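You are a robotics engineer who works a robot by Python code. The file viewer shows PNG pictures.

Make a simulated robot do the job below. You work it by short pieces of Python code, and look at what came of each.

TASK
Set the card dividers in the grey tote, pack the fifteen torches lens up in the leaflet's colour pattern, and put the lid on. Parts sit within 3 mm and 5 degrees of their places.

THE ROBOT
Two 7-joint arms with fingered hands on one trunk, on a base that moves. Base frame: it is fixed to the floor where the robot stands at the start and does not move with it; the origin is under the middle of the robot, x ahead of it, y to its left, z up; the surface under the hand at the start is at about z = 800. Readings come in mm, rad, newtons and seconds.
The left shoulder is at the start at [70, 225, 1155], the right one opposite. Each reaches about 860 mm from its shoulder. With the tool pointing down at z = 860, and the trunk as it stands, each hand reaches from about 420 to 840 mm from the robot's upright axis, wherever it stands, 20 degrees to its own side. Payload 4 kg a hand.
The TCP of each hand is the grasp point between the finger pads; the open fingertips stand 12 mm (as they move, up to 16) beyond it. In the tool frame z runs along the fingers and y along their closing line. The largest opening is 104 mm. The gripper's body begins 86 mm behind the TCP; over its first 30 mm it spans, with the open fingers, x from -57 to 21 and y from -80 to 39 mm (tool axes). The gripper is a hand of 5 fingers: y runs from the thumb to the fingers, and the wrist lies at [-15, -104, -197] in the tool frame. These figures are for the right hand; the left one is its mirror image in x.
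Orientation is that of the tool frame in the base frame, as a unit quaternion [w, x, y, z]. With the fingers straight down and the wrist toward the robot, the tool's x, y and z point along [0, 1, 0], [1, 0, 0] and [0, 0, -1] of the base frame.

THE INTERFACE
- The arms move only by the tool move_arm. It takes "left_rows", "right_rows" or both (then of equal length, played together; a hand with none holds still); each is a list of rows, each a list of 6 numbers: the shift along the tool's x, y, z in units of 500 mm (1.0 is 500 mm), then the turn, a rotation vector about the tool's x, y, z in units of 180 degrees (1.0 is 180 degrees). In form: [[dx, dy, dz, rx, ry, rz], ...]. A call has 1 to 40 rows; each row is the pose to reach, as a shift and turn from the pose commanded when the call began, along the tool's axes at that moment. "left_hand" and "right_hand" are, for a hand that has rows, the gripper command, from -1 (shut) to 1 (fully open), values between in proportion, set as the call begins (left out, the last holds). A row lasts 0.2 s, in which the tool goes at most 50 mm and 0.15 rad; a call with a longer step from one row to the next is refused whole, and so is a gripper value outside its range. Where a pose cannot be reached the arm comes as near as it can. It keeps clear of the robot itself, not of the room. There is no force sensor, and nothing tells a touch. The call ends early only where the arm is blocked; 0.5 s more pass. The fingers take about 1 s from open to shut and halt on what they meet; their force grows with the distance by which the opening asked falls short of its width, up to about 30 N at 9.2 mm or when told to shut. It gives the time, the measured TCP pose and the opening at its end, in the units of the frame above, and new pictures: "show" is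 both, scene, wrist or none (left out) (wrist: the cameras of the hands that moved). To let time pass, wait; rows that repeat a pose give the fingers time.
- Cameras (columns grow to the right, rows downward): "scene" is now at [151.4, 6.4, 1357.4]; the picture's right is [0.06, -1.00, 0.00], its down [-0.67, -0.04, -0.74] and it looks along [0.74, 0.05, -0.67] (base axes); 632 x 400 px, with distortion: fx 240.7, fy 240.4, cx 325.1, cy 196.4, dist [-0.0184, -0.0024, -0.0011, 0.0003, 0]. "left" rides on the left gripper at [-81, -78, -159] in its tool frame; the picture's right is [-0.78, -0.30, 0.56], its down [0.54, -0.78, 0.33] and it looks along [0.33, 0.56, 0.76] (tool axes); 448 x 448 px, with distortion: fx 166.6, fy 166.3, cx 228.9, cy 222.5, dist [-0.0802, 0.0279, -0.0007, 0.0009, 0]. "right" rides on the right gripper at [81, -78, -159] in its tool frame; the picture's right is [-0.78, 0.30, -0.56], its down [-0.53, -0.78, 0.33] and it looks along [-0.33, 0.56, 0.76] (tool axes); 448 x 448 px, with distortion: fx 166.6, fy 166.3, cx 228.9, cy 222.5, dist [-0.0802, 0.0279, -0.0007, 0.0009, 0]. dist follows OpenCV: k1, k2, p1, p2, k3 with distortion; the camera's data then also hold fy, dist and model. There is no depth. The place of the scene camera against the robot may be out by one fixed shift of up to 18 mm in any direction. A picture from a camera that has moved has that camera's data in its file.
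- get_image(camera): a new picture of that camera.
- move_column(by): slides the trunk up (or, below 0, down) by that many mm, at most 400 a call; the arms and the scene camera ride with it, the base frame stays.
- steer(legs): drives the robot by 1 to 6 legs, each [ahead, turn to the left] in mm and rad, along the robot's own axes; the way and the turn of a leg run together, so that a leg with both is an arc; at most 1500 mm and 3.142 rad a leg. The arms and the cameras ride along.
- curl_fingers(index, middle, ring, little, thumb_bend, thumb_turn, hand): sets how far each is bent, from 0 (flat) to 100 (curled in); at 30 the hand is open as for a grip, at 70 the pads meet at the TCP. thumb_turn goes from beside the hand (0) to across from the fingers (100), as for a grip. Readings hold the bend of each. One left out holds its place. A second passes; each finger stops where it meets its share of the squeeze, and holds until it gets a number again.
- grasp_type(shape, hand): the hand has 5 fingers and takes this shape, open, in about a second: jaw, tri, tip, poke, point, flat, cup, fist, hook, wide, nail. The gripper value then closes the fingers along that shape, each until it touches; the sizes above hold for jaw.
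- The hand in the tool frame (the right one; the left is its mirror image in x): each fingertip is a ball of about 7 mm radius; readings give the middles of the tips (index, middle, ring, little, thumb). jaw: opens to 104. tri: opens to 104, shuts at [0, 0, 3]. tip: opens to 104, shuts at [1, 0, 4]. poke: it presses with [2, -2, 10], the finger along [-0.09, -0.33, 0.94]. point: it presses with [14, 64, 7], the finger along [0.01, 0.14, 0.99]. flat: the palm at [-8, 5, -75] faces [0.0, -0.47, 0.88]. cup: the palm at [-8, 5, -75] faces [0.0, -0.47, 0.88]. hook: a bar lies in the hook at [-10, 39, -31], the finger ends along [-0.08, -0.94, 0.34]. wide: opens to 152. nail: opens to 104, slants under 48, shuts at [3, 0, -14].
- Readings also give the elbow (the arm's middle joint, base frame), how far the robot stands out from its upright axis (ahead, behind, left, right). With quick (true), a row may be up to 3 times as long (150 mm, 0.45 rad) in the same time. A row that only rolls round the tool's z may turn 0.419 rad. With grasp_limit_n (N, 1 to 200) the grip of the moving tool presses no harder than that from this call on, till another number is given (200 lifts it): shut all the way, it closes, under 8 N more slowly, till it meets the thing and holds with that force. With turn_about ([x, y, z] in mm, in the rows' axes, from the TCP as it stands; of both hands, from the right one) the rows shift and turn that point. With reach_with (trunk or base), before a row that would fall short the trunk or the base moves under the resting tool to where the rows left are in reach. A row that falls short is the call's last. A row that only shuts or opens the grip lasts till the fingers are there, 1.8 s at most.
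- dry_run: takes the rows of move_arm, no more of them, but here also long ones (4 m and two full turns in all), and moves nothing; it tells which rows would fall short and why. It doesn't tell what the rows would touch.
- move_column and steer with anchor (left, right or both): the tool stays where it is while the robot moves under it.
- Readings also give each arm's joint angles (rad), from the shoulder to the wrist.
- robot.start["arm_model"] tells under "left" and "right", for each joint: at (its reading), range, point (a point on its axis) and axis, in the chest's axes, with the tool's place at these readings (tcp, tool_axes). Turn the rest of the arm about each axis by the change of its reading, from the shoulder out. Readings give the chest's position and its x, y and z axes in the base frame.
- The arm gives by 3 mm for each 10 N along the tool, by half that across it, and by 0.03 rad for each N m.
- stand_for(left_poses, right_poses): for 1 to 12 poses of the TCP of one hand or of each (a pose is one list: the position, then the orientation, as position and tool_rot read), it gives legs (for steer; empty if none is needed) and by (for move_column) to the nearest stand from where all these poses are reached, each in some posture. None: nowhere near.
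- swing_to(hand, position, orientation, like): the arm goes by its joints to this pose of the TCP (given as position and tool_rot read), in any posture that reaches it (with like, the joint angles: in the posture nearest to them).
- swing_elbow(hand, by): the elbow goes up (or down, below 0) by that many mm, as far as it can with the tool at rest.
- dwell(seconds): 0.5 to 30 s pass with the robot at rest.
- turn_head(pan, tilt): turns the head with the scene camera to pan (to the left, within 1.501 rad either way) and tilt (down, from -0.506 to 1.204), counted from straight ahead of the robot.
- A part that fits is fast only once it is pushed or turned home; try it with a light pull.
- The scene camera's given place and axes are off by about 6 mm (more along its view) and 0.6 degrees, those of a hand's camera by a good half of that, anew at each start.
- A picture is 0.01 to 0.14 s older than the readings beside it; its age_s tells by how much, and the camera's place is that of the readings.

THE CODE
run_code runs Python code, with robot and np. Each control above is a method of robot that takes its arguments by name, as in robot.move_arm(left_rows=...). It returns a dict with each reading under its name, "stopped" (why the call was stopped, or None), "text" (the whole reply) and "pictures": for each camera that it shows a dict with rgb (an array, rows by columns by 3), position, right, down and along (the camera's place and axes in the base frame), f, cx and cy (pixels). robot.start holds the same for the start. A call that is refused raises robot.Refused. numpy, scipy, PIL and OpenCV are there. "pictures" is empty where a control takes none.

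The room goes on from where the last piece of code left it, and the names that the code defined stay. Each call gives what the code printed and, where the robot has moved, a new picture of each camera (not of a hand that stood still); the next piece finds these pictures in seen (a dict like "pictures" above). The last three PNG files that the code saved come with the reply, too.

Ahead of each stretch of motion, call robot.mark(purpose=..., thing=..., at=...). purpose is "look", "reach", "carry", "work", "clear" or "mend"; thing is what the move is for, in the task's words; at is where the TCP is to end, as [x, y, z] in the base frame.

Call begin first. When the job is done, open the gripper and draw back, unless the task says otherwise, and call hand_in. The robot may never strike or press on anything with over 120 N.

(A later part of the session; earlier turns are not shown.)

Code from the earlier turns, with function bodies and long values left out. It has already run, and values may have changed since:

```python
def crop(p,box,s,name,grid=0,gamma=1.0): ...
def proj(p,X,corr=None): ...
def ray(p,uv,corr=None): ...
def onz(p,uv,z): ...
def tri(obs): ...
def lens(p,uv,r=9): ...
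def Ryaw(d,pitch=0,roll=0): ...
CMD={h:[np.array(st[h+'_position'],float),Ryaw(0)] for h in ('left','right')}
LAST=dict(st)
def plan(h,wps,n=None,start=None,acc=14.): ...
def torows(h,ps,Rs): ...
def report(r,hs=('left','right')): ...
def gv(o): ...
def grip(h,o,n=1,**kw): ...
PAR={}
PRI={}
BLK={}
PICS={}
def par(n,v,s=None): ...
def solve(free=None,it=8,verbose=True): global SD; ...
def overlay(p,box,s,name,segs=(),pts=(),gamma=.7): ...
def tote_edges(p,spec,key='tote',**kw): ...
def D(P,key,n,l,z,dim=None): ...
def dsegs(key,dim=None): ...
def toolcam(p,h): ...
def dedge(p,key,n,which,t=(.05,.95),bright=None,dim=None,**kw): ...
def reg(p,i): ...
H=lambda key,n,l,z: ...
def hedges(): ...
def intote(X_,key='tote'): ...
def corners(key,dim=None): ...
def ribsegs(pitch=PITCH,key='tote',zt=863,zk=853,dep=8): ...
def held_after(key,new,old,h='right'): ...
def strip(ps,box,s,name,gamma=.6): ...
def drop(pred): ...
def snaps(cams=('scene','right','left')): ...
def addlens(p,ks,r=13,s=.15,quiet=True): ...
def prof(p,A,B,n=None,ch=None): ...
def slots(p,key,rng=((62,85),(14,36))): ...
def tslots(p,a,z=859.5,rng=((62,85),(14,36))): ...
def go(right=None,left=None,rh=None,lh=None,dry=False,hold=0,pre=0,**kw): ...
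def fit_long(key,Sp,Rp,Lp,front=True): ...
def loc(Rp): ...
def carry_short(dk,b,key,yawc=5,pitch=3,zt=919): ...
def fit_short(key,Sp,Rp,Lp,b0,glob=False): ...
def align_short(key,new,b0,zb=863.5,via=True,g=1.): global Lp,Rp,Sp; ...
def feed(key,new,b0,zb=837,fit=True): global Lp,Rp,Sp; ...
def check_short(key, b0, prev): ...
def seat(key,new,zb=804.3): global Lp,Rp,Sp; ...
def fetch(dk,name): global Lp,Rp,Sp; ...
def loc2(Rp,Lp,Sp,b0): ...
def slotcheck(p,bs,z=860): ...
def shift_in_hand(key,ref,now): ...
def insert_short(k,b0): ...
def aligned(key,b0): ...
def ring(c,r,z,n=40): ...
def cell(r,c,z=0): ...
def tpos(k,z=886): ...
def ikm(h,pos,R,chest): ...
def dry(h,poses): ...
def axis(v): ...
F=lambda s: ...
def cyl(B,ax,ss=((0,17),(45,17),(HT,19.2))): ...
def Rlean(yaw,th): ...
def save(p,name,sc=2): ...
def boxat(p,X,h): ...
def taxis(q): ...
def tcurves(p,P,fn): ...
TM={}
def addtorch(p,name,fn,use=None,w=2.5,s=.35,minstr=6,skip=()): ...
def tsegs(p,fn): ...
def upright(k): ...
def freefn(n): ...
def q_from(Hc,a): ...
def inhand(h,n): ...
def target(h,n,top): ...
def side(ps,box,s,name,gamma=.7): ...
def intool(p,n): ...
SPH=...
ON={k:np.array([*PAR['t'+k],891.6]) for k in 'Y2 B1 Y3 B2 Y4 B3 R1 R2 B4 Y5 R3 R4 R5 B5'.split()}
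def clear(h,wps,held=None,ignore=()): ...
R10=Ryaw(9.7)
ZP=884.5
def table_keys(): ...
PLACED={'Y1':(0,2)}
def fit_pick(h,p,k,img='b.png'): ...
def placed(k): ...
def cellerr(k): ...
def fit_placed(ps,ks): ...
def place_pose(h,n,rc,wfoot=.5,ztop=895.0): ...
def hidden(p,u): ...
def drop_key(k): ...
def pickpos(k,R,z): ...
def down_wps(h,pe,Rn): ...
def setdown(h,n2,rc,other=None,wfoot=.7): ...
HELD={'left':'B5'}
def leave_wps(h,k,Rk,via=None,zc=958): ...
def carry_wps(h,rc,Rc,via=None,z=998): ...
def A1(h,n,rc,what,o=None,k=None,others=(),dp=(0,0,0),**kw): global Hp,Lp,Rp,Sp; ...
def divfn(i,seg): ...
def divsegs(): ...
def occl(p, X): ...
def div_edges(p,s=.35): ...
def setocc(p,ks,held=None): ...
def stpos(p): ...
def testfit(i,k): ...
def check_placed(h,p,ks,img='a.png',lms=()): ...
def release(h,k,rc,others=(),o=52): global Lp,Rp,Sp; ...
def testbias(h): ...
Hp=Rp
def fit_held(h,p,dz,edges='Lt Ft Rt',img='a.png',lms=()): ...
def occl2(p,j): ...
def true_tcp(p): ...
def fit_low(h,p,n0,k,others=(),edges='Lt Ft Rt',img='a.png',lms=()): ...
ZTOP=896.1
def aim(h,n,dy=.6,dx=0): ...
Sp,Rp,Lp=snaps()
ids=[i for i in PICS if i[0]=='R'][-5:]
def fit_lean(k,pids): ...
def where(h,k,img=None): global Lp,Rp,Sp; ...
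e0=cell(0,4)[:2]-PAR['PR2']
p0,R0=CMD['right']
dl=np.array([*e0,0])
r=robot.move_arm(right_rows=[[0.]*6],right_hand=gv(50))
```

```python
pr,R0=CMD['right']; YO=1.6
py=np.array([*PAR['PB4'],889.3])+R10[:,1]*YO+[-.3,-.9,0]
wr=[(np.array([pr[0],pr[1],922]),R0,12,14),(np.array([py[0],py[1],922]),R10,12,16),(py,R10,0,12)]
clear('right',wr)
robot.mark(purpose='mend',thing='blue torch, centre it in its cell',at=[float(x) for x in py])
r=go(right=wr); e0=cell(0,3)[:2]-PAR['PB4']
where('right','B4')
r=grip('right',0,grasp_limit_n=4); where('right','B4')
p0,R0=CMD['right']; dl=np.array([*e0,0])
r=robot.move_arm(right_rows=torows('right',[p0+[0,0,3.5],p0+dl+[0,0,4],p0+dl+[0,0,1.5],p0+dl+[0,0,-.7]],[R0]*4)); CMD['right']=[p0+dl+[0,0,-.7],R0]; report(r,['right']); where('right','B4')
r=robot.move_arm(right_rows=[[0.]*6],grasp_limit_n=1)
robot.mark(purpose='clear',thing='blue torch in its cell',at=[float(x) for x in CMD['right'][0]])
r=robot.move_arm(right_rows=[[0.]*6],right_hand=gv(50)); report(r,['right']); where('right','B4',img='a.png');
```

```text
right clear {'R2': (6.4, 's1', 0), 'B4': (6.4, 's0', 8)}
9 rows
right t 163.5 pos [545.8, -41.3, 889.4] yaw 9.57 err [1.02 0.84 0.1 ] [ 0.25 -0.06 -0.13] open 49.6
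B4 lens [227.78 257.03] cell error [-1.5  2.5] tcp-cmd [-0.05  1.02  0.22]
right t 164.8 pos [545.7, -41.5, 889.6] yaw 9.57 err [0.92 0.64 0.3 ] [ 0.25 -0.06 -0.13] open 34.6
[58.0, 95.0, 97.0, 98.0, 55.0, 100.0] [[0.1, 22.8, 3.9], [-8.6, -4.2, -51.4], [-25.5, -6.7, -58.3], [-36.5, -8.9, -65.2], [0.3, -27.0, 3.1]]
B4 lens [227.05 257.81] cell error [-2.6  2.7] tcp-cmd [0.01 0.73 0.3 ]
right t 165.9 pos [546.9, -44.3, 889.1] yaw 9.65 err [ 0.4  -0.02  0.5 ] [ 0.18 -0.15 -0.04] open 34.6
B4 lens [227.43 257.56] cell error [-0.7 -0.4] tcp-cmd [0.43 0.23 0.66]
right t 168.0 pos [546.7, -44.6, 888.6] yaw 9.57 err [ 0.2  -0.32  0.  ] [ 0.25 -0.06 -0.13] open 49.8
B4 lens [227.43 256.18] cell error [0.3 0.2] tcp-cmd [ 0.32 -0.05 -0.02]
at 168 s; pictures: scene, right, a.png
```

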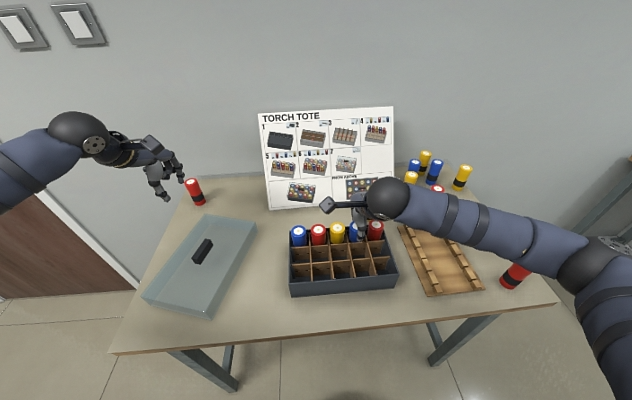

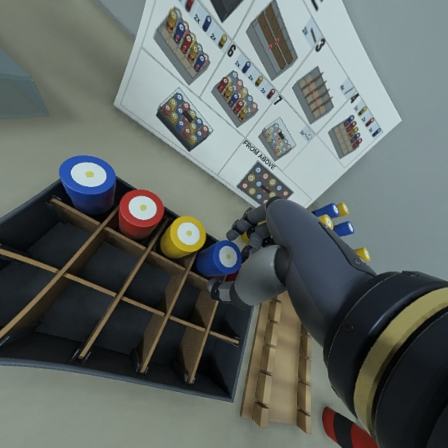

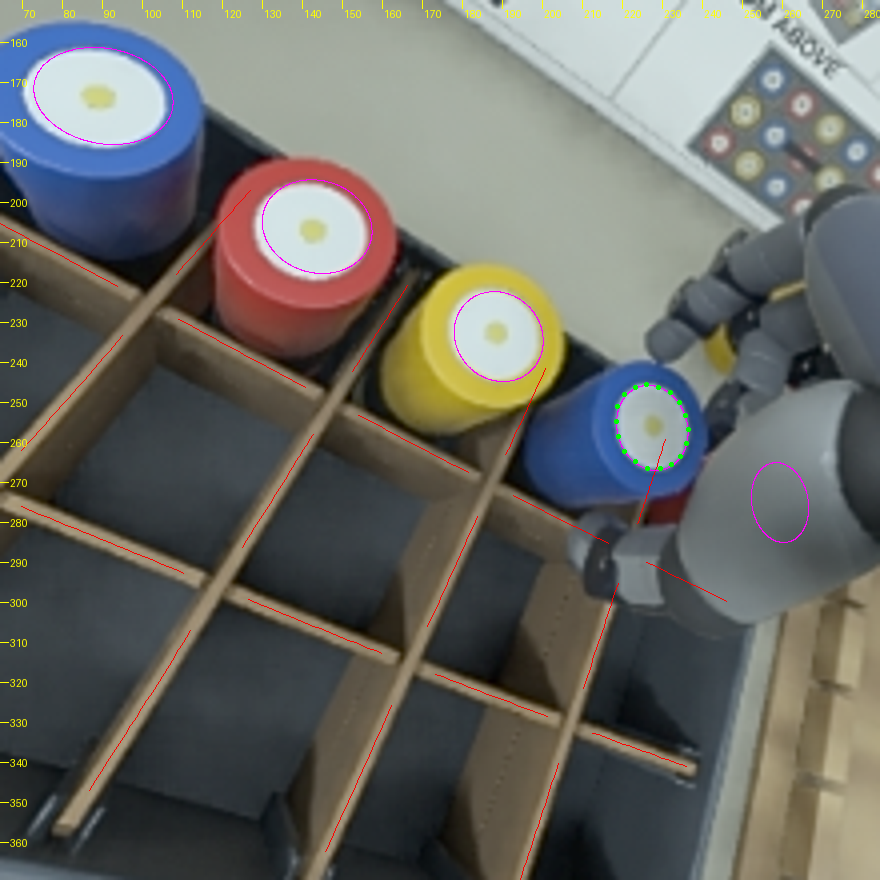

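```python
R55=Ryaw(54.7)
def tst(poses,dx): 
    t=dry('right',[(np.array(p)-[dx,0,0],R) for p,R in poses])[0]; return 'ok' if t.startswith('every') else t[22:150]
for dx in (105,120):
    print('dx',dx)
    for k,yw in (('Y4',-5),('Y4',-12),('B3',-10),('B3',10),('B2',10),('B2',-10),('Y5',10),('Y5',25)):
        print(k,yw,tst([(tpos(k,1000)+[-150,0,0],Ryaw(yw)),(tpos(k,958),Ryaw(yw)),(tpos(k,884),Ryaw(yw)),(tpos(k,1000),Ryaw(yw))],dx))
    for c in range(5): print('mid',c,tst([(np.array([700,-250,1000.]),Ryaw(20)),(np.array([600,-120,1000.]),Ryaw(40)),(cell(1,c,993),R55),(cell(1,c,940),R55),(cell(1,c,888),R55)],dx))
```

```text
dx 105
Y4 -5 short: row 3, 4 (row 3: the arm is stretched; short by 36.0 mm and 0.0 rad; the last pose is in reach with the trunk moved by 50
Y4 -12 short: row 3 (row 3: the arm is stretched; short by 23.0 mm and 0.0 rad; another posture of the arm reaches the last pose; with 
B3 -10 ok
B3 10 ok
B2 10 ok
B2 -10 ok
Y5 10 ok
Y5 25 ok
mid 0 ok
mid 1 ok
mid 2 ok
mid 3 ok
mid 4 ok
dx 120
Y4 -5 ok
Y4 -12 ok
B3 -10 ok
B3 10 ok
B2 10 ok
B2 -10 ok
Y5 10 ok
Y5 25 ok
mid 0 ok
mid 1 ok
mid 2 ok
mid 3 ok
mid 4 ok
at 168 s; pictures: scene
```

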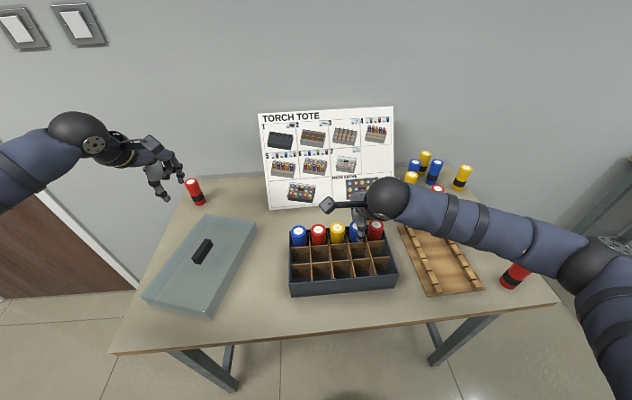

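```python
p=PICS[[i for i in PICS if i[0]=='R'][-1]]; tp,Rt_=true_tcp(p)
def ontool(uv,x=0):
    t,d=ray(p,uv); t=Rt_.T@(t-tp); d=Rt_.T@d; return t+d*(x-t[0])/d[0]
segs=[]
for y in range(-60,70,10): segs.append((tp+Rt_@[0,y,-50],tp+Rt_@[0,y,10],(0,255,0) if y else (255,0,0)))
for z in range(-47,14,10): segs.append((tp+Rt_@[0,-60,z],tp+Rt_@[0,60,z],(0,255,255) if z!=-7 else (255,0,255)))
overlay(p,(190,185,290,315),8,'a.png',segs,gamma=.6); print(LAST['right_fingertips'],LAST['stands out'])
```

```text
[[0.2, 31.5, 4.3], [-8.6, -4.5, -48.1], [-25.6, -7.1, -56.2], [-36.9, -8.2, -61.4], [-0.8, -32.5, 2.3]] [612.0, 270.0, 608.0, 438.0]
at 168 s; pictures: a.png
```

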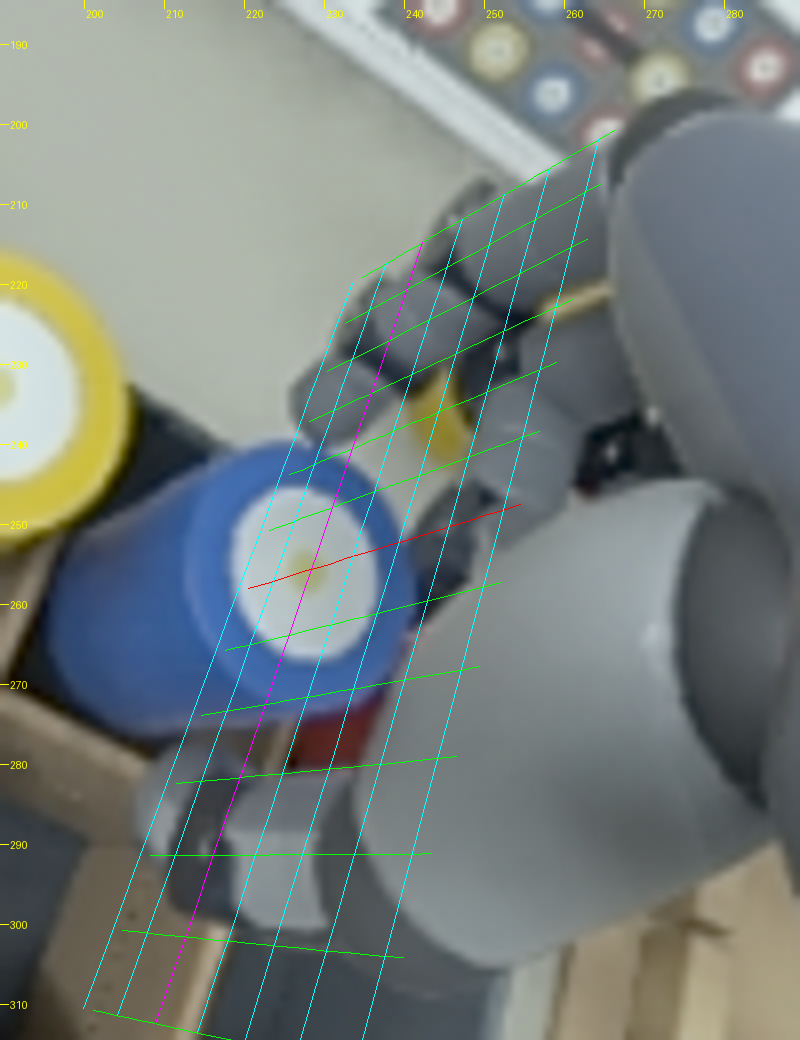

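```python
def ontoolz(p,uv,z):
    tp,Rt_=true_tcp(p); t,d=ray(p,uv); t=Rt_.T@(t-tp); d=Rt_.T@d; return t+d*(z-t[2])/d[2]
for uv,z in (((227.5,256.7),-6.5),((227.05,257.8),-7),((230.6,257),-7),((228.7,257),-7.5)): print(uv,ontoolz(p,uv,z))
print('left',ontoolz(PICS['L59'],(224.7,255.3),-7.6))
SPH[0]=[0,32,4,7];SPH[1]=[0,-33,3,8];SPH[2]=[3,43,-7,8.5];SPH[7]=[0,-40,-6,10]
SPH=np.vstack([SPH,[6,53,-25,10],[0,-43,-25,12]])
ON['B4']=cell(0,3,896.6); YO=1.4
R35=Ryaw(35); R70=Ryaw(70)
wr=leave_wps('right','R1',R35); clear('right',wr); go(right=wr,dry=True)
print(dry('right',[(tpos('R1',925),R35),(tpos('R1',884),R35),(tpos('R1',1000),R35),(cell(1,2,993),R70),(cell(1,2,888),R70)])[0])
robot.mark(purpose='reach',thing='red torch',at=[float(x) for x in tpos('R1',ZP)])
r=go(right=wr,rh=gv(52))
Sp,Rp,Lp=snaps(); e=fit_pick('right',Rp,'R1')
```

```text
(227.5, 256.7) [ 0.44 -1.41 -6.5 ]
(227.05, 257.8) [ 0.78 -3.04 -7.  ]
(230.6, 257) [-3.1  -0.03 -7.  ]
(228.7, 257) [-0.57 -1.44 -7.5 ]
left [ 0.15  0.74 -7.6 ]
right clear {'B4': (5.4, 's1', 0), 'R1': (25.1, 's1', 12), 'R2': (25.8, 's5', 0)}
13 rows every row is in reach
every row is in reach
13 rows
right t 171.0 pos [717.5, -290.9, 923.4] yaw 34.72 err [ 1.1  -0.47 -1.6 ] [ 0.21  0.15 -0.28] open 51.1
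R1 at [ 715.46 -291.25] true tcp-cmd [ 0.4   0.79 -1.26] rot [ 0.26  0.09 -0.25] torch-tcp [-1.34 -1.61] seen ['Y2:', 'B1:', 'Y3:', 'R1:']
at 171 s; pictures: scene, right, b.png
```

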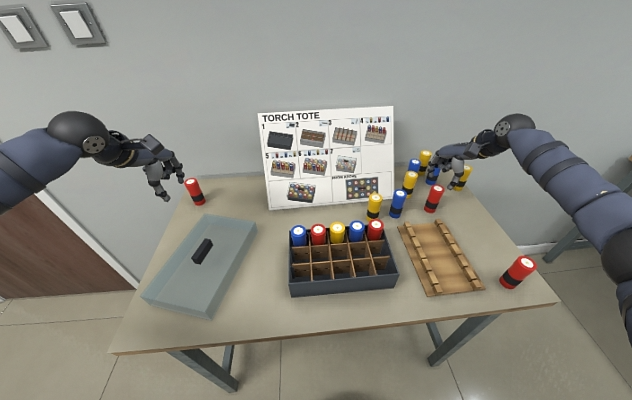

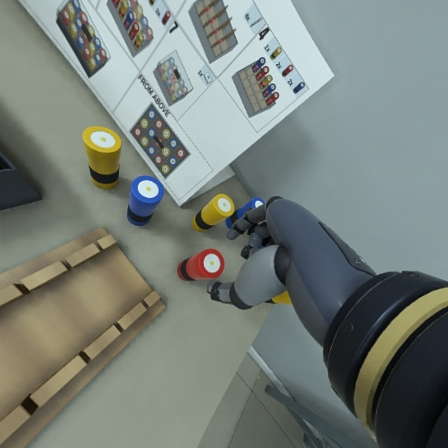

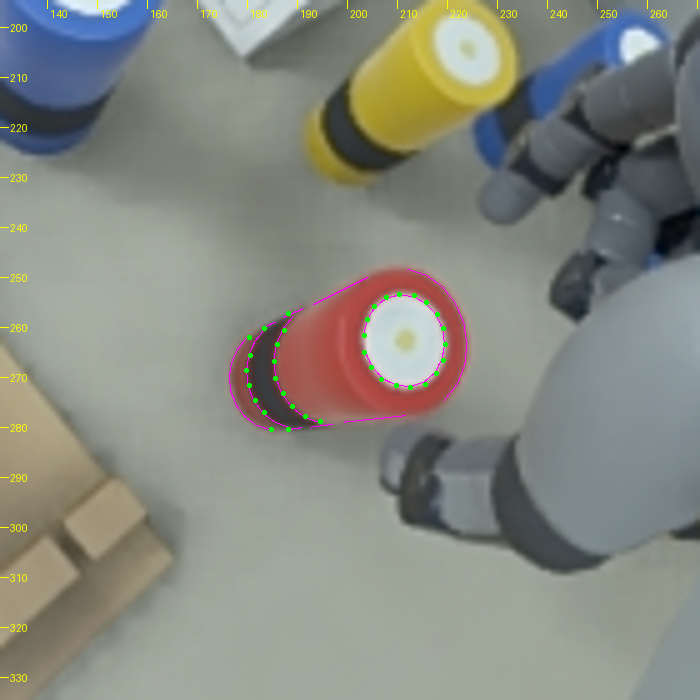

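```python
ZP=885.5; FG=5
def pick(h,k,e):
    global Sp,Rp,Lp
    Rk=CMD[h][1]; pk=pickpos(k,Rk,ZP)-.6*e; clear(h,[(pk,Rk,0,13)],ignore=[k])
    r=go(**{h:[(pk,Rk,0,13)]})
    p=snaps((h,))[0]; e2=fit_pick(h,p,k,img=None); tp,Rt_=true_tcp(p)
    off=Rt_.T@(tpos(k,891.6)-tp); print('torch in tool',off); c=np.array([off[0],off[1]+YO,0])
    if np.abs(c).max()>5: overlay(p,boxat(p,tpos(k,860),55),6,'b.png',tsegs(p,upright(k))); raise RuntimeError('off')
    if np.linalg.norm(c)<.8: c*=0
    pn=pk+Rk@c; rows=torows(h,[pn],[Rk])*2
    r=robot.move_arm(**{h+'_rows':rows,h+'_hand':-1},grasp_limit_n=FG); CMD[h]=[pn,Rk]; report(r,[h])
    if r[h+'_opening']>36: r=robot.move_arm(**{h+'_rows':[[0.]*6]}); report(r,[h])
    p=snaps((h,))[0]; uv=lens(p,(229,257) if h=='right' else (224,255),17); print('held',uv,ontoolz(p,uv,off[2]),r[h+'_fingertips'][0],r[h+'_fingertips'][4])
    overlay(p,boxat(p,tpos(k,860),55),5,'b.png',tsegs(p,upright(k)))
    assert 31<r[h+'_opening']<36.5
    HELD[h]=k; return -off[2]
def carry(h,k,rc,Rc,dz,what,via=None,**kw):
    global Sp,Rp,Lp,Hp
    w=carry_wps(h,rc,Rc,via); w[-1]=(w[-1][0]+Rc[:,1]*YO,*w[-1][1:]); clear(h,w,held=k)
    r=go(**{h:w},dry=True,**kw); assert r['text'].startswith('every row')
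    robot.mark(purpose='carry',thing=what,at=[float(x) for x in cell(*rc,890)])
    r=go(**{h:w},**kw); print(r[h+'_elbow'])
    Sp,Rp,Lp=snaps(); Hp=Rp if h=='right' else Lp
    n=fit_held(h,Hp,dz); PAR[n][3:]-=CMD[h][1][:2,:2]@(R10[:2,:2].T@testbias(h)); return n
dz=pick('right','R1',e)
n=carry('right','R1',(1,2),R70,dz,'red torch, middle row')
```

```text
right clear {'Y3': (18.3, 's13', 3)}
4 rows
right t 172.3 pos [716.3, -291.0, 885.5] yaw 34.72 err [-0.07 -0.08 -0.76] [ 0.05  0.1  -0.28] open 51.1
R1 at [ 715.46 -291.24] true tcp-cmd [-0.55  0.6  -0.48] rot [ 0.28  0.22 -0.24] torch-tcp [-0.35 -0.92] seen ['Y2:', 'B1:', 'R1:']
torch in tool [-0.52 -0.82 -5.83]
right t 173.8 pos [716.6, -290.8, 885.0] yaw 34.72 err [ 0.23  0.12 -1.26] [ 0.05  0.1  -0.28] open 31.4
held [227.65 258.02] [-0.63 -2.38 -5.83] [0.4, 22.3, 4.2] [0.6, -27.4, 2.6]
right clear {'B4': (11.2, 'torch', 13), 'R2': (12.0, 'torch', 12), 'Y1': (12.3, 'torch', 14), 'Y3': (19.2, 's13', 0), 'B1': (23.4, 'torch', 7)}
16 rows every row is in reach
16 rows
right t 177.4 pos [489.1, -1.8, 990.9] yaw 69.96 err [-0.06  0.48 -1.1 ] [ 0.02  0.11 -0.04] open 31.4
[355.6, -377.3, 1099.4]
ih21 lens [227.65 258.05] top-cmd [-0.12 -0.22  3.72] tilt [ 0.48 -0.08] foot-cmd [  0.01   0.55 -87.68] tcp-cmd [-0.15  2.05 -2.44] rms 0.3427190537188585
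at 177 s; pictures: scene, right, b.png, a.png
```

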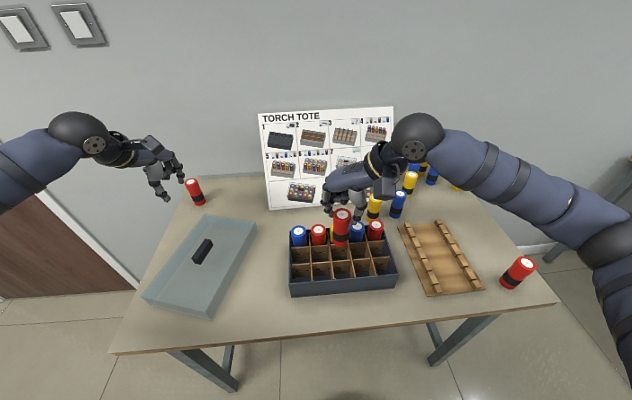

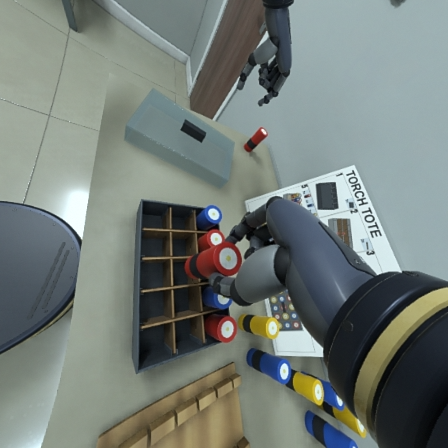

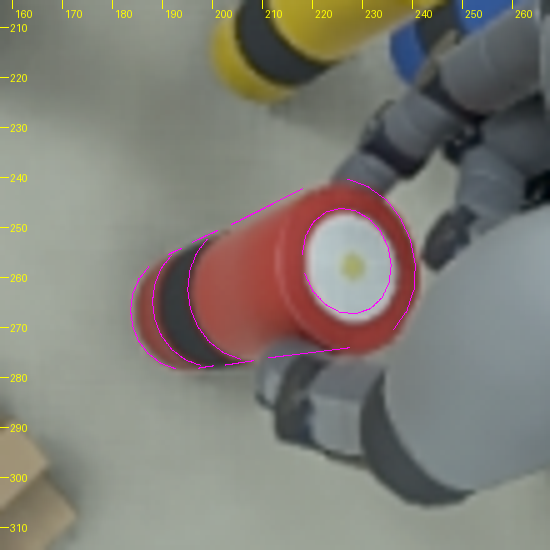

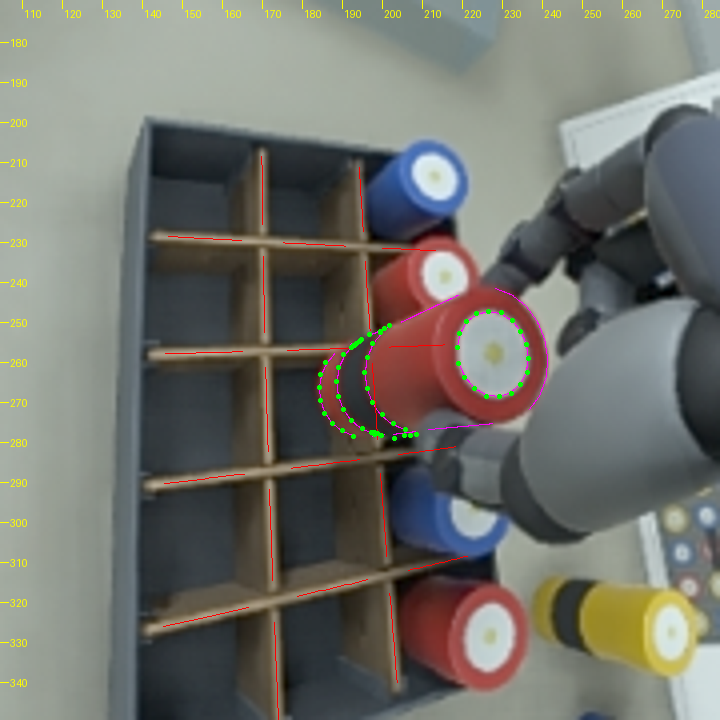

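```python
def A1(h,n,rc,what):
    global Sp,Rp,Lp,Hp
    pe,Rn=target(h,n,cell(*rc,ZTOP+5)); 
    r=go(**{h:down_wps(h,pe,Rn)}); H0=Hp
    Sp,Rp,Lp=snaps(); Hp=Rp if h=='right' else Lp
    return fit_low(h,Hp,(H0,n),rc)
def finish(h,k,n2,rc,o=42):
    q=PAR[n2]; assert np.linalg.norm(q[:2]-cell(*rc)[:2])<4 and abs(q[2]-ZTOP-5)<4
    r=setdown(h,n2,rc); PLACED[k]=rc; ON[k]=cell(*rc,896.6); par('P'+k,cell(*rc)[:2],[4,4])
    r=robot.move_arm(**{h+'_rows':[[0.]*6]},grasp_limit_n=1); where(h,k)
    robot.mark(purpose='clear',thing='torch in its cell',at=[float(x) for x in CMD[h][0]])
    r=robot.move_arm(**{h+'_rows':[[0.]*6],h+'_hand':gv(o)}); report(r,[h]); print(r[h+'_fingertips'][0],r[h+'_fingertips'][4]); HELD.pop(h,None)
    return where(h,k,img='a.png')
n2=A1('right',n,(1,2),'')
overlay(Sp,boxat(Sp,cell(1,2,900),45),10,'c.png',gamma=.6)
finish('right','R1',n2,(1,2));
```

```text
6 rows
right t 179.1 pos [490.4, -2.5, 895.9] yaw 69.96 err [ 1.59  0.9  -1.48] [-0.1  -0.21 -0.04] open 31.3
ih22 top-cell [  1.08  -0.36 902.63] tilt [-0.15 -0.31] foot-cell [  1.57  -0.6  811.23] slip [-0.12 -0.07  0.13] p [-1.15 -1.4   0.72]
right t 179.8 pos [489.0, -0.9, 889.9] yaw 69.96 err [ 1.62  1.98 -0.95] [-0.1  -0.21 -0.04] open 31.3
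moved [-1.42  0.53 -6.53]
R1 lens [227.57 258.  ] cell error [-1.  -0.1] tcp-cmd [ 0.72  1.25 -0.79]
right t 182.0 pos [489.1, -0.6, 889.8] yaw 69.96 err [ 1.72  2.28 -1.05] [-0.1  -0.21 -0.04] open 40.9
[-0.6, 27.6, 3.9] [-0.6, -28.5, 2.9]
R1 lens [227.34 257.76] cell error [-1.2  0.2] tcp-cmd [ 0.87  1.4  -0.92]
at 182 s; pictures: scene, right, c.png, a.png
```

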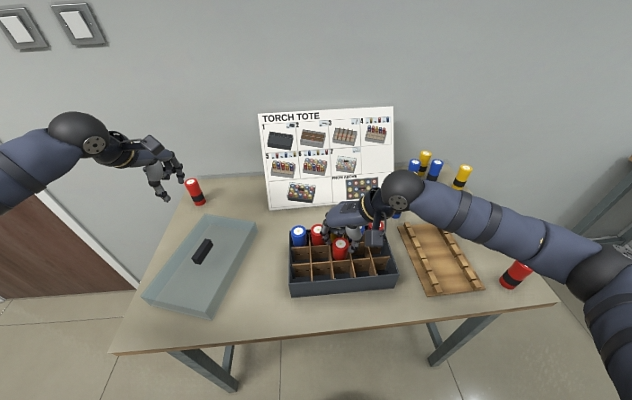

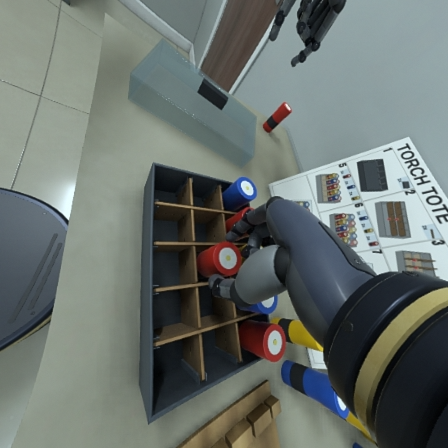

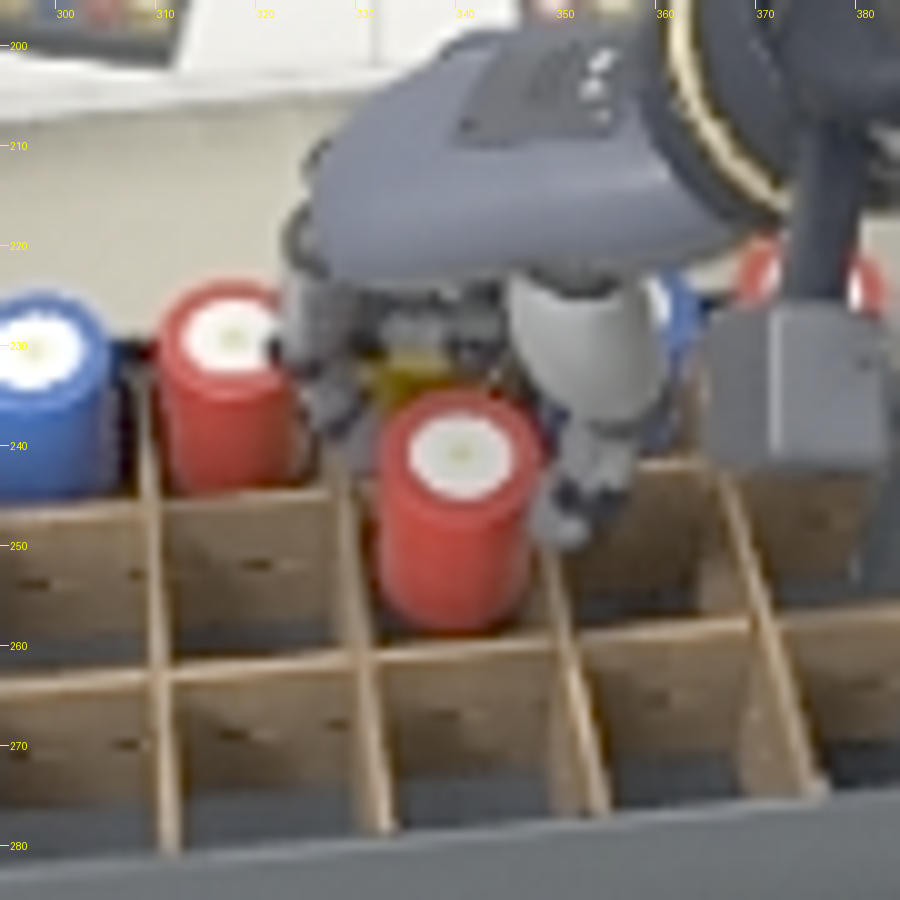

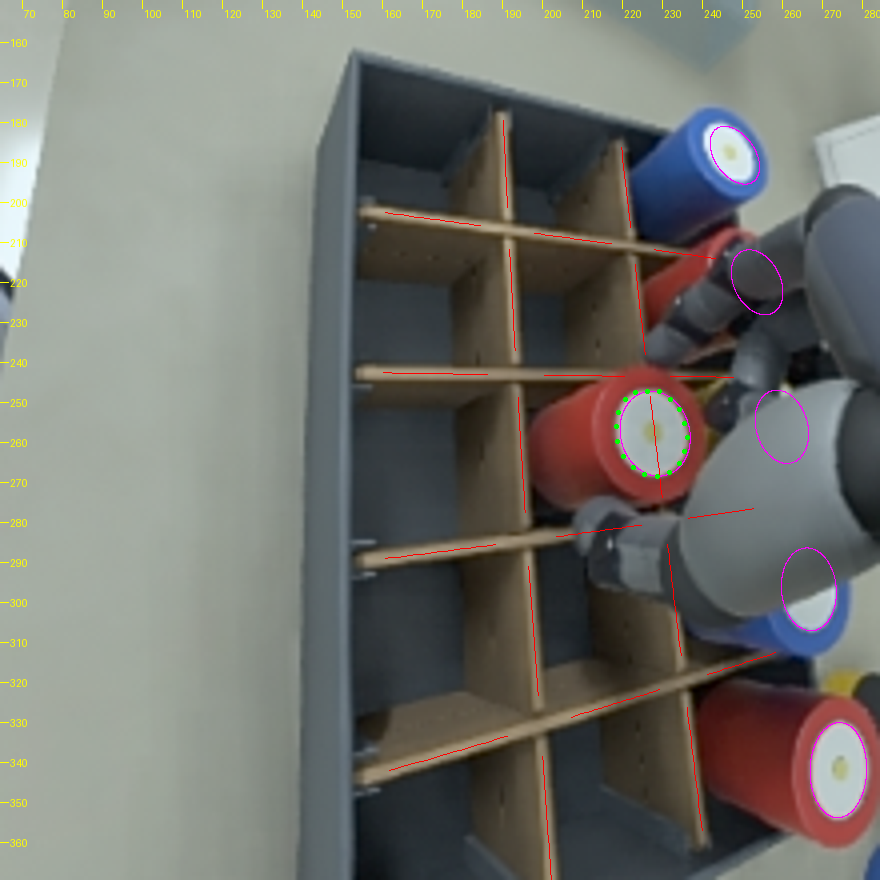

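```python
crop(PICS['S44'],(0,0,130,70),8,'a.png',grid=10); crop(PICS['R44'],(360,70,448,160),8,'b.png',grid=10); crop(PICS['R58'],(160,120,340,448),3,'c.png',grid=20)
```

```text
at 182 s; pictures: a.png, b.png, c.png
```

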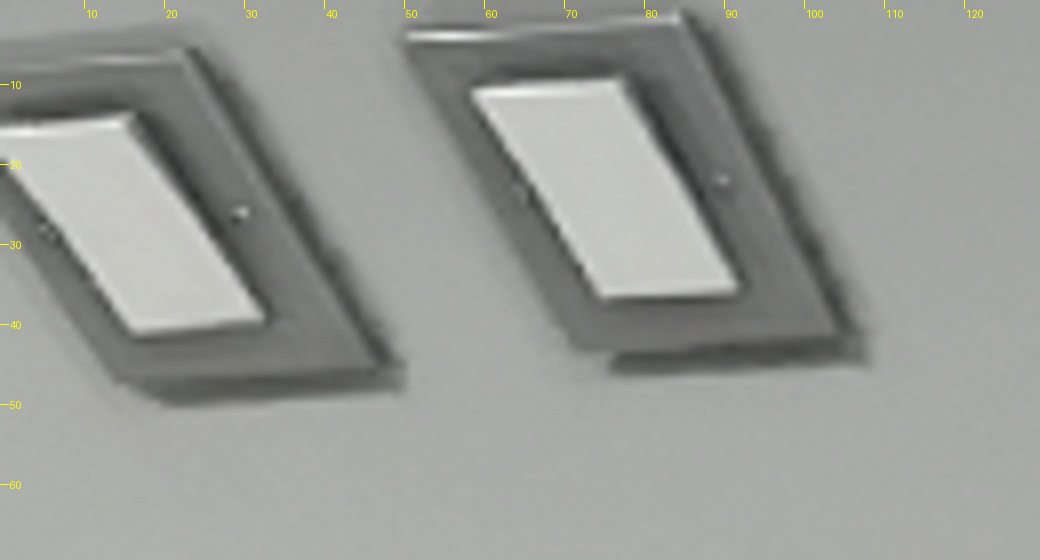

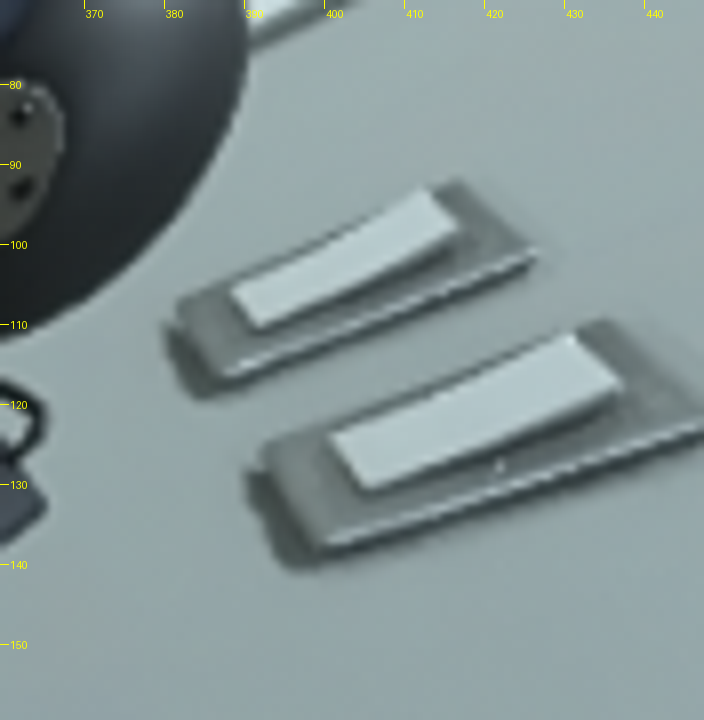

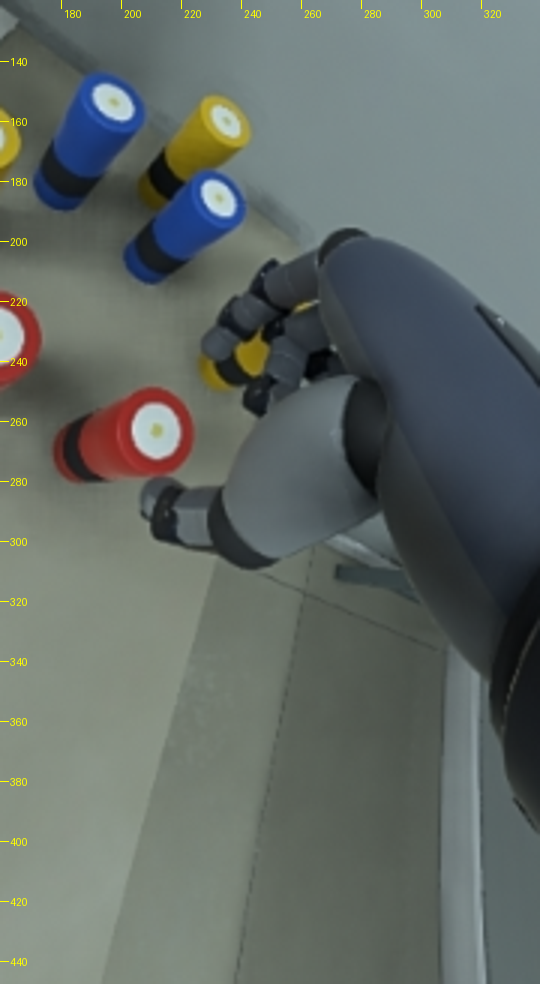

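```python
nT=np.array([528+462,424-244,0.]); nT/=np.linalg.norm(nT); dep=lambda X:(np.array(X)-[328,0,0])@nT
for a,b in (((104.5,41),(399,138)),((47.5,45.5),(386.5,117)),((91.7,36),(405.5,131)),((72,43),(392,125.5))):
    X=tri([(PICS['S44'],a),(PICS['R44'],b)]); print(X,dep(X),proj(PICS['S44'],X)-a)
print('Y4',dep(tpos('Y4')),'B5',dep(tpos('B5')),'leaflet top',dep([906,-152,1064]))
for uv in ((200,155),(250,190),(165,126)): print(dep(onz(PICS['R58'],uv,800)))
# wall foot from the left camera's pictures
crop(PICS['L50'],(0,300,200,448),4,'a.png',grid=20); crop(PICS['L53'],(0,200,448,448),2,'b.png',grid=20)
```

```text
[ 814.89  630.87 1249.15] 591.8895119967905 [-0.13  0.53]
[ 786.39  773.5  1247.92] 589.3599074385182 [-0.03  0.21]
[ 806.41  649.91 1264.25] 586.9531654084562 [ 0.11 -0.41]
[ 799.88  712.16 1249.55] 591.6672776263474 [-0.04  0.23]
Y4 525.2176886655196 B5 516.0092949720815 leaflet top 541.486221431349
577.2481585128024
589.8774068466396
582.7729661482122
at 182 s; pictures: a.png, b.png
```

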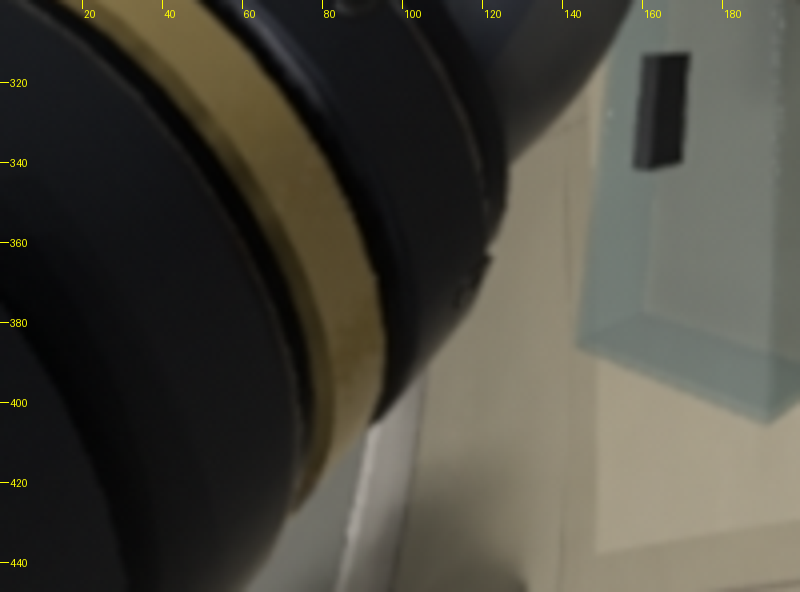

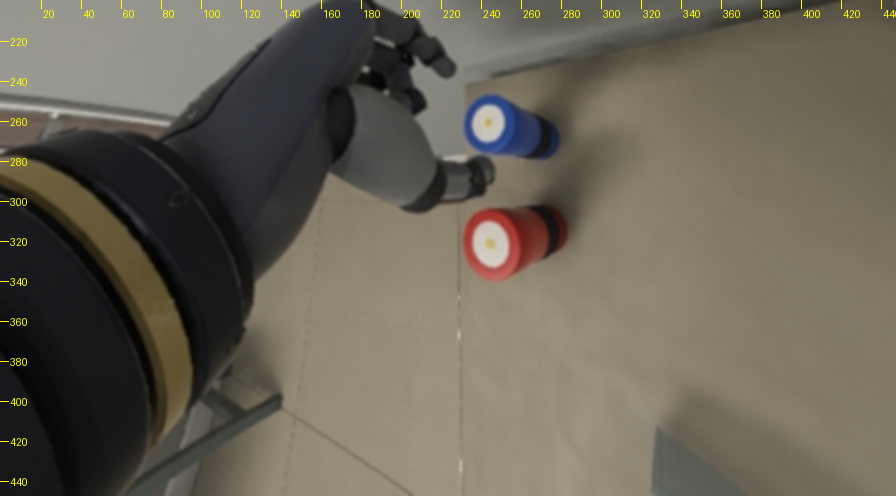

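```python
p=PICS['L53']
def hd(p,a,b,z): A,B=onz(p,a,z),onz(p,b,z); return A,B,np.degrees(np.arctan2(*(B-A)[[1,0]]))
print('tile',hd(p,(142,403),(204,447),0)); print('table left',hd(p,(229,440),(231,245),800))
print('back edge L',[round(dep(onz(p,uv,800))) for uv in ((236,240),(300,227),(400,205))])
p=PICS['R58']; print('side skirting',hd(p,(307,445),(307,345),0),'tile',hd(p,(238,447),(262,305),0))
S=PICS['S44']; crop(S,(0,230,160,340),6,'a.png',grid=10); crop(S,(500,180,632,300),7,'b.png',grid=10)
p=PICS['R50']; overlay(p,(90,60,270,230),6,'c.png',[(np.array([328,0,800.])+nT*d+np.array([-nT[1],nT[0],0])*-560,np.array([328,0,800.])+nT*d+np.array([-nT[1],nT[0],0])*-100) for d in (570,600)]);
```

```text
tile (array([-349.29, 1809.52,    0.  ]), array([-242.42, 1133.46,    0.  ]), np.float64(-81.01738573070114))
table left (array([514.03, 529.2 , 800.  ]), array([806.89, 570.4 , 800.  ]), np.float64(8.007327299048324))
back edge L [582, 579, 578]
side skirting (array([  479.66, -2010.98,     0.  ]), array([ 1051.86, -1887.85,     0.  ]), np.float64(12.144118696882499)) tile (array([  331.41, -1394.75,     0.  ]), array([ 1091.72, -1242.65,     0.  ]), np.float64(11.312717526159547))
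at 182 s; pictures: a.png, b.png, c.png
```

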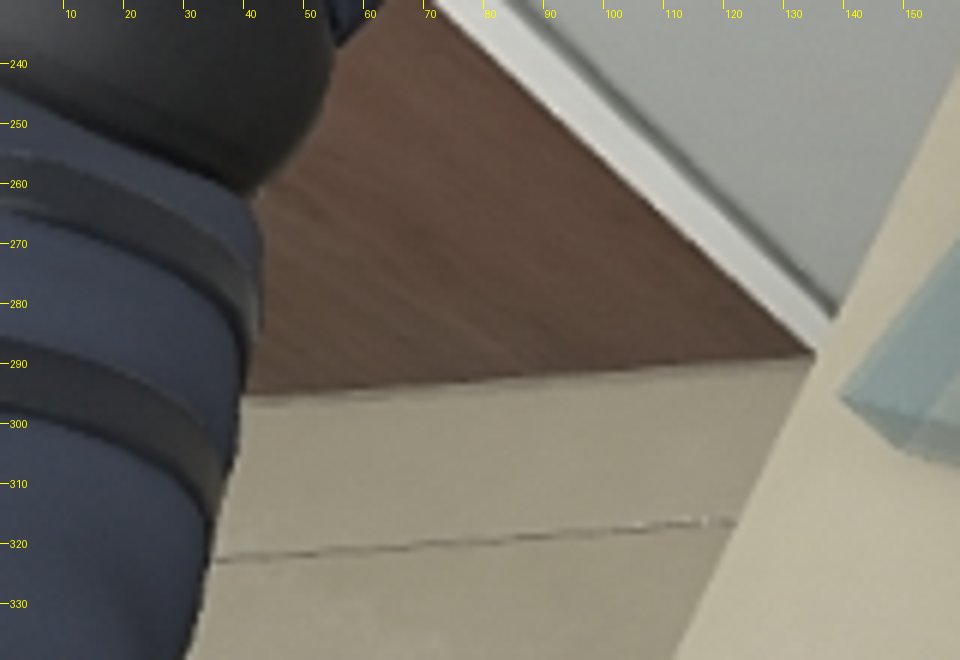

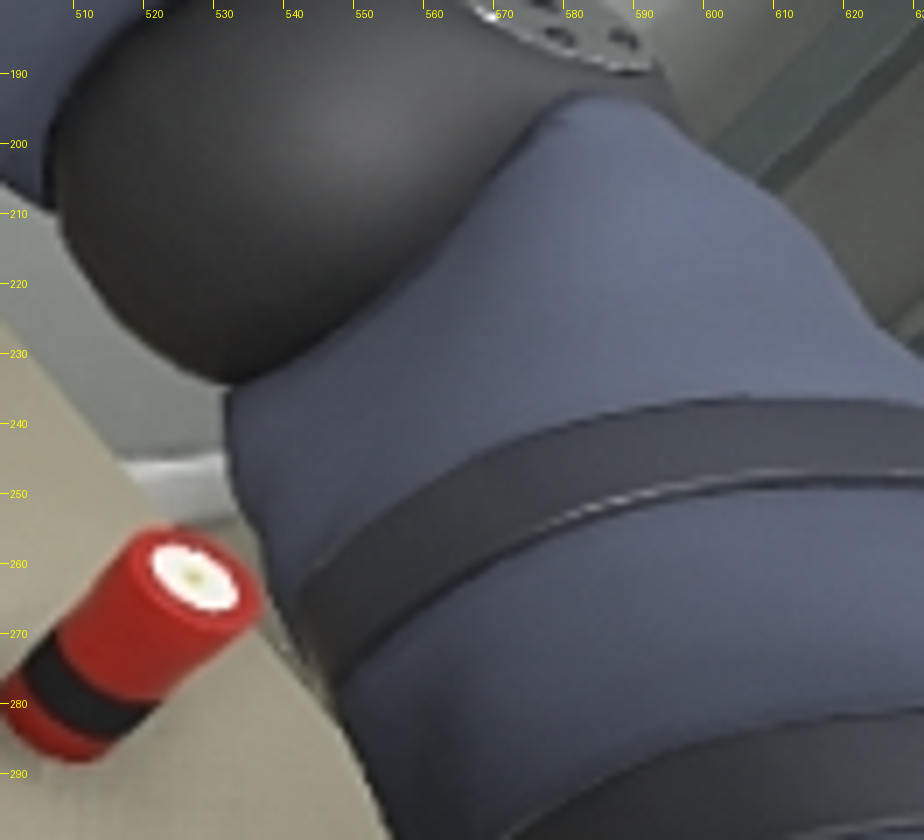

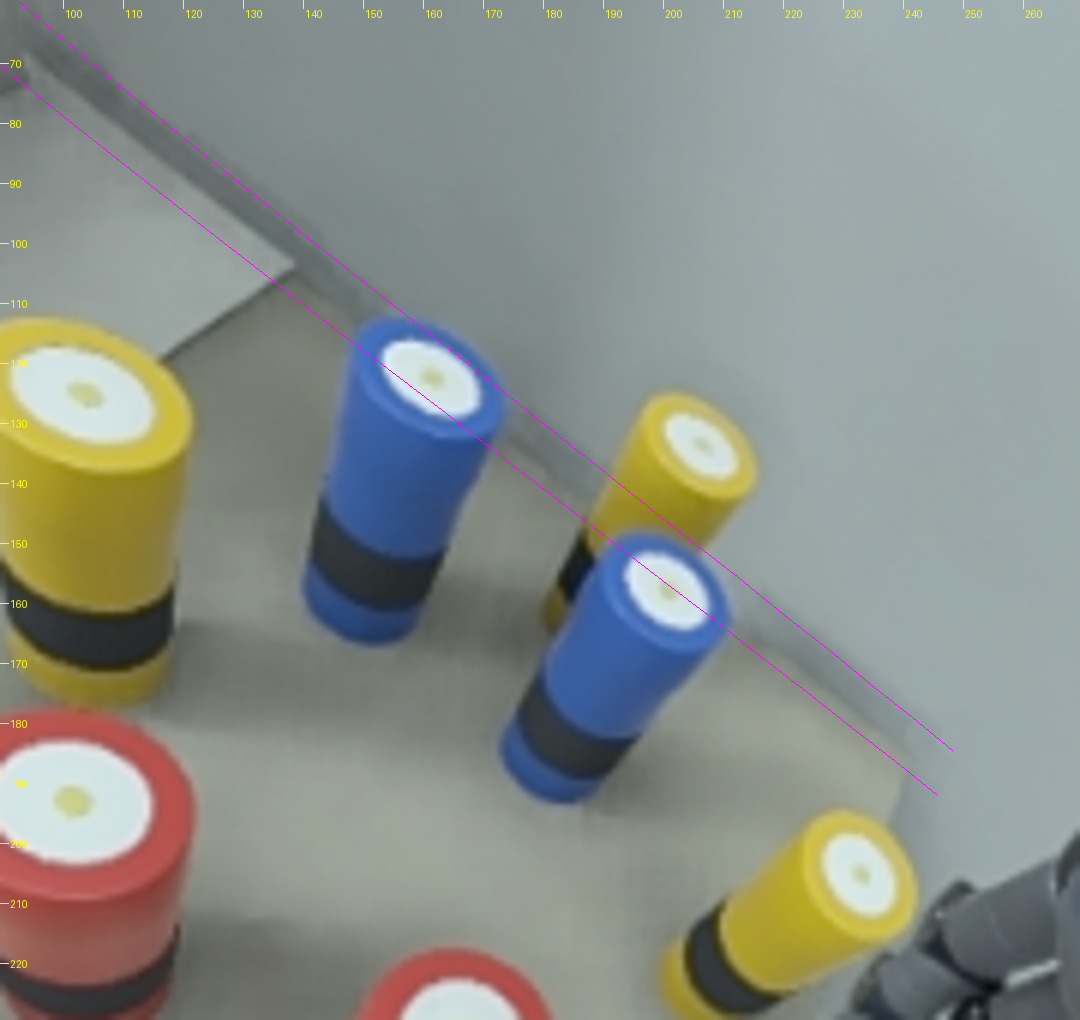

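```python
SPH=np.vstack([SPH,[13,50,-65,14],[8,52,-32,10]])
_clear=clear
def clear(h,wps,held=None,ignore=()):
    _clear(h,wps,held,ignore); ps,Rs=plan(h,wps); S=SPH*([-1,1,1,1] if h=='left' else 1)
    d=min((598-dep(p+S[:,:3]@R.T)-S[:,3]).min() for p,R in zip(ps,Rs))
    if d<40: print('  wall',round(d,1))
def rise_wps(h,z=950.,dy=-1.6):
    p0,R0=CMD[h]; s=R0[:,1]*dy; return [(p0+s+[0,0,3],R0,1.5,5),(np.array([p0[0]+s[0],p0[1]+s[1],z]),R0,26,18)]
Rm10=Ryaw(-10)
wr=rise_wps('right',960)+[(tpos('B3',975)-[125,0,0],Rm10,0,42)]
clear('right',wr,ignore=['R1']); go(right=wr,dry=True)
robot.mark(purpose='reach',thing='far blue torch',at=[float(x) for x in tpos('B3',ZP)])
r=go(right=wr)
B_before=np.array(r['robot x, y, heading']); print(B_before,r['stands out'])
r=robot.steer(legs=[[125,0]]); report(r); print(r['text'][:1500])
Sp,Rp,Lp=snaps()
```

```text
right clear {'R5': (6.4, 's2', 0), 'Y1': (19.0, 's0', 1)}
17 rows every row is in reach
17 rows
right t 185.8 pos [734.9, -330.5, 975.5] yaw -9.98 err [ 0.59 -1.82  0.5 ] [ 0.   -0.    0.02] open 40.9
[-2.8  1.9  0. ] [788.0, 270.0, 607.0, 489.0]
left t 187.5 pos [684.4, 410.6, 983.2] yaw 0.32 err [124.4   0.6  -1.8] [0.16 0.32 0.32] open 51.0
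right t 187.5 pos [861.1, -328.3, 974.2] yaw -9.98 err [126.79   0.38  -0.8 ] [-0.15  0.18  0.02] open 40.9
t: 187.5
left_position: [684.4, 410.6, 983.2]
left_tool_rot: [-0.003, 0.705, 0.709, -0.001]
left_opening: 51.0
left_shape: tip
left_bend: [50.0, 93.0, 95.0, 96.0, 50.0, 100.0]
left_fingertips: [[0.4, 31.8, 3.3], [9.7, -2.3, -48.3], [24.5, -7.7, -55.1], [35.4, -8.3, -61.0], [0.3, -33.6, 3.6]]
left_joint angles: [1.337, 1.318, -1.206, 1.778, 1.25, -1.143, 0.496]
left_elbow: [295.4, 540.1, 1138.6]
right_position: [861.1, -328.3, 974.2]
right_tool_rot: [0.0, 0.766, 0.643, -0.002]
right_opening: 40.9
right_shape: tip
right_bend: [53.0, 93.0, 95.0, 96.0, 53.0, 100.0]
right_fingertips: [[-0.6, 27.6, 3.9], [-8.3, -3.7, -46.7], [-24.4, -6.8, -55.3], [-36.2, -8.9, -62.3], [-0.6, -28.5, 2.9]]
right_joint angles: [1.412, 0.67, -1.189, 1.082, 0.984, -1.206, 0.569]
right_elbow: [464.8, -416.9, 1116.1]
trunk travel left (down, up): [-649.0, 291.0]
robot x, y, heading: [125.5, -2.2, 0.004]
stands out: [789.0, 270.0, 608.0, 489.0]
chest position: [127.5, -0.6, 1153.3]
chest axes: [[1.0, -0.0002, -0.0014], [0.0002, 1.0, -0.0001], [0.0014, 0.0001, 1.0]]
head pan, tilt: [0.063, 0.733]
at 187 s; pictures: scene, right, left
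```

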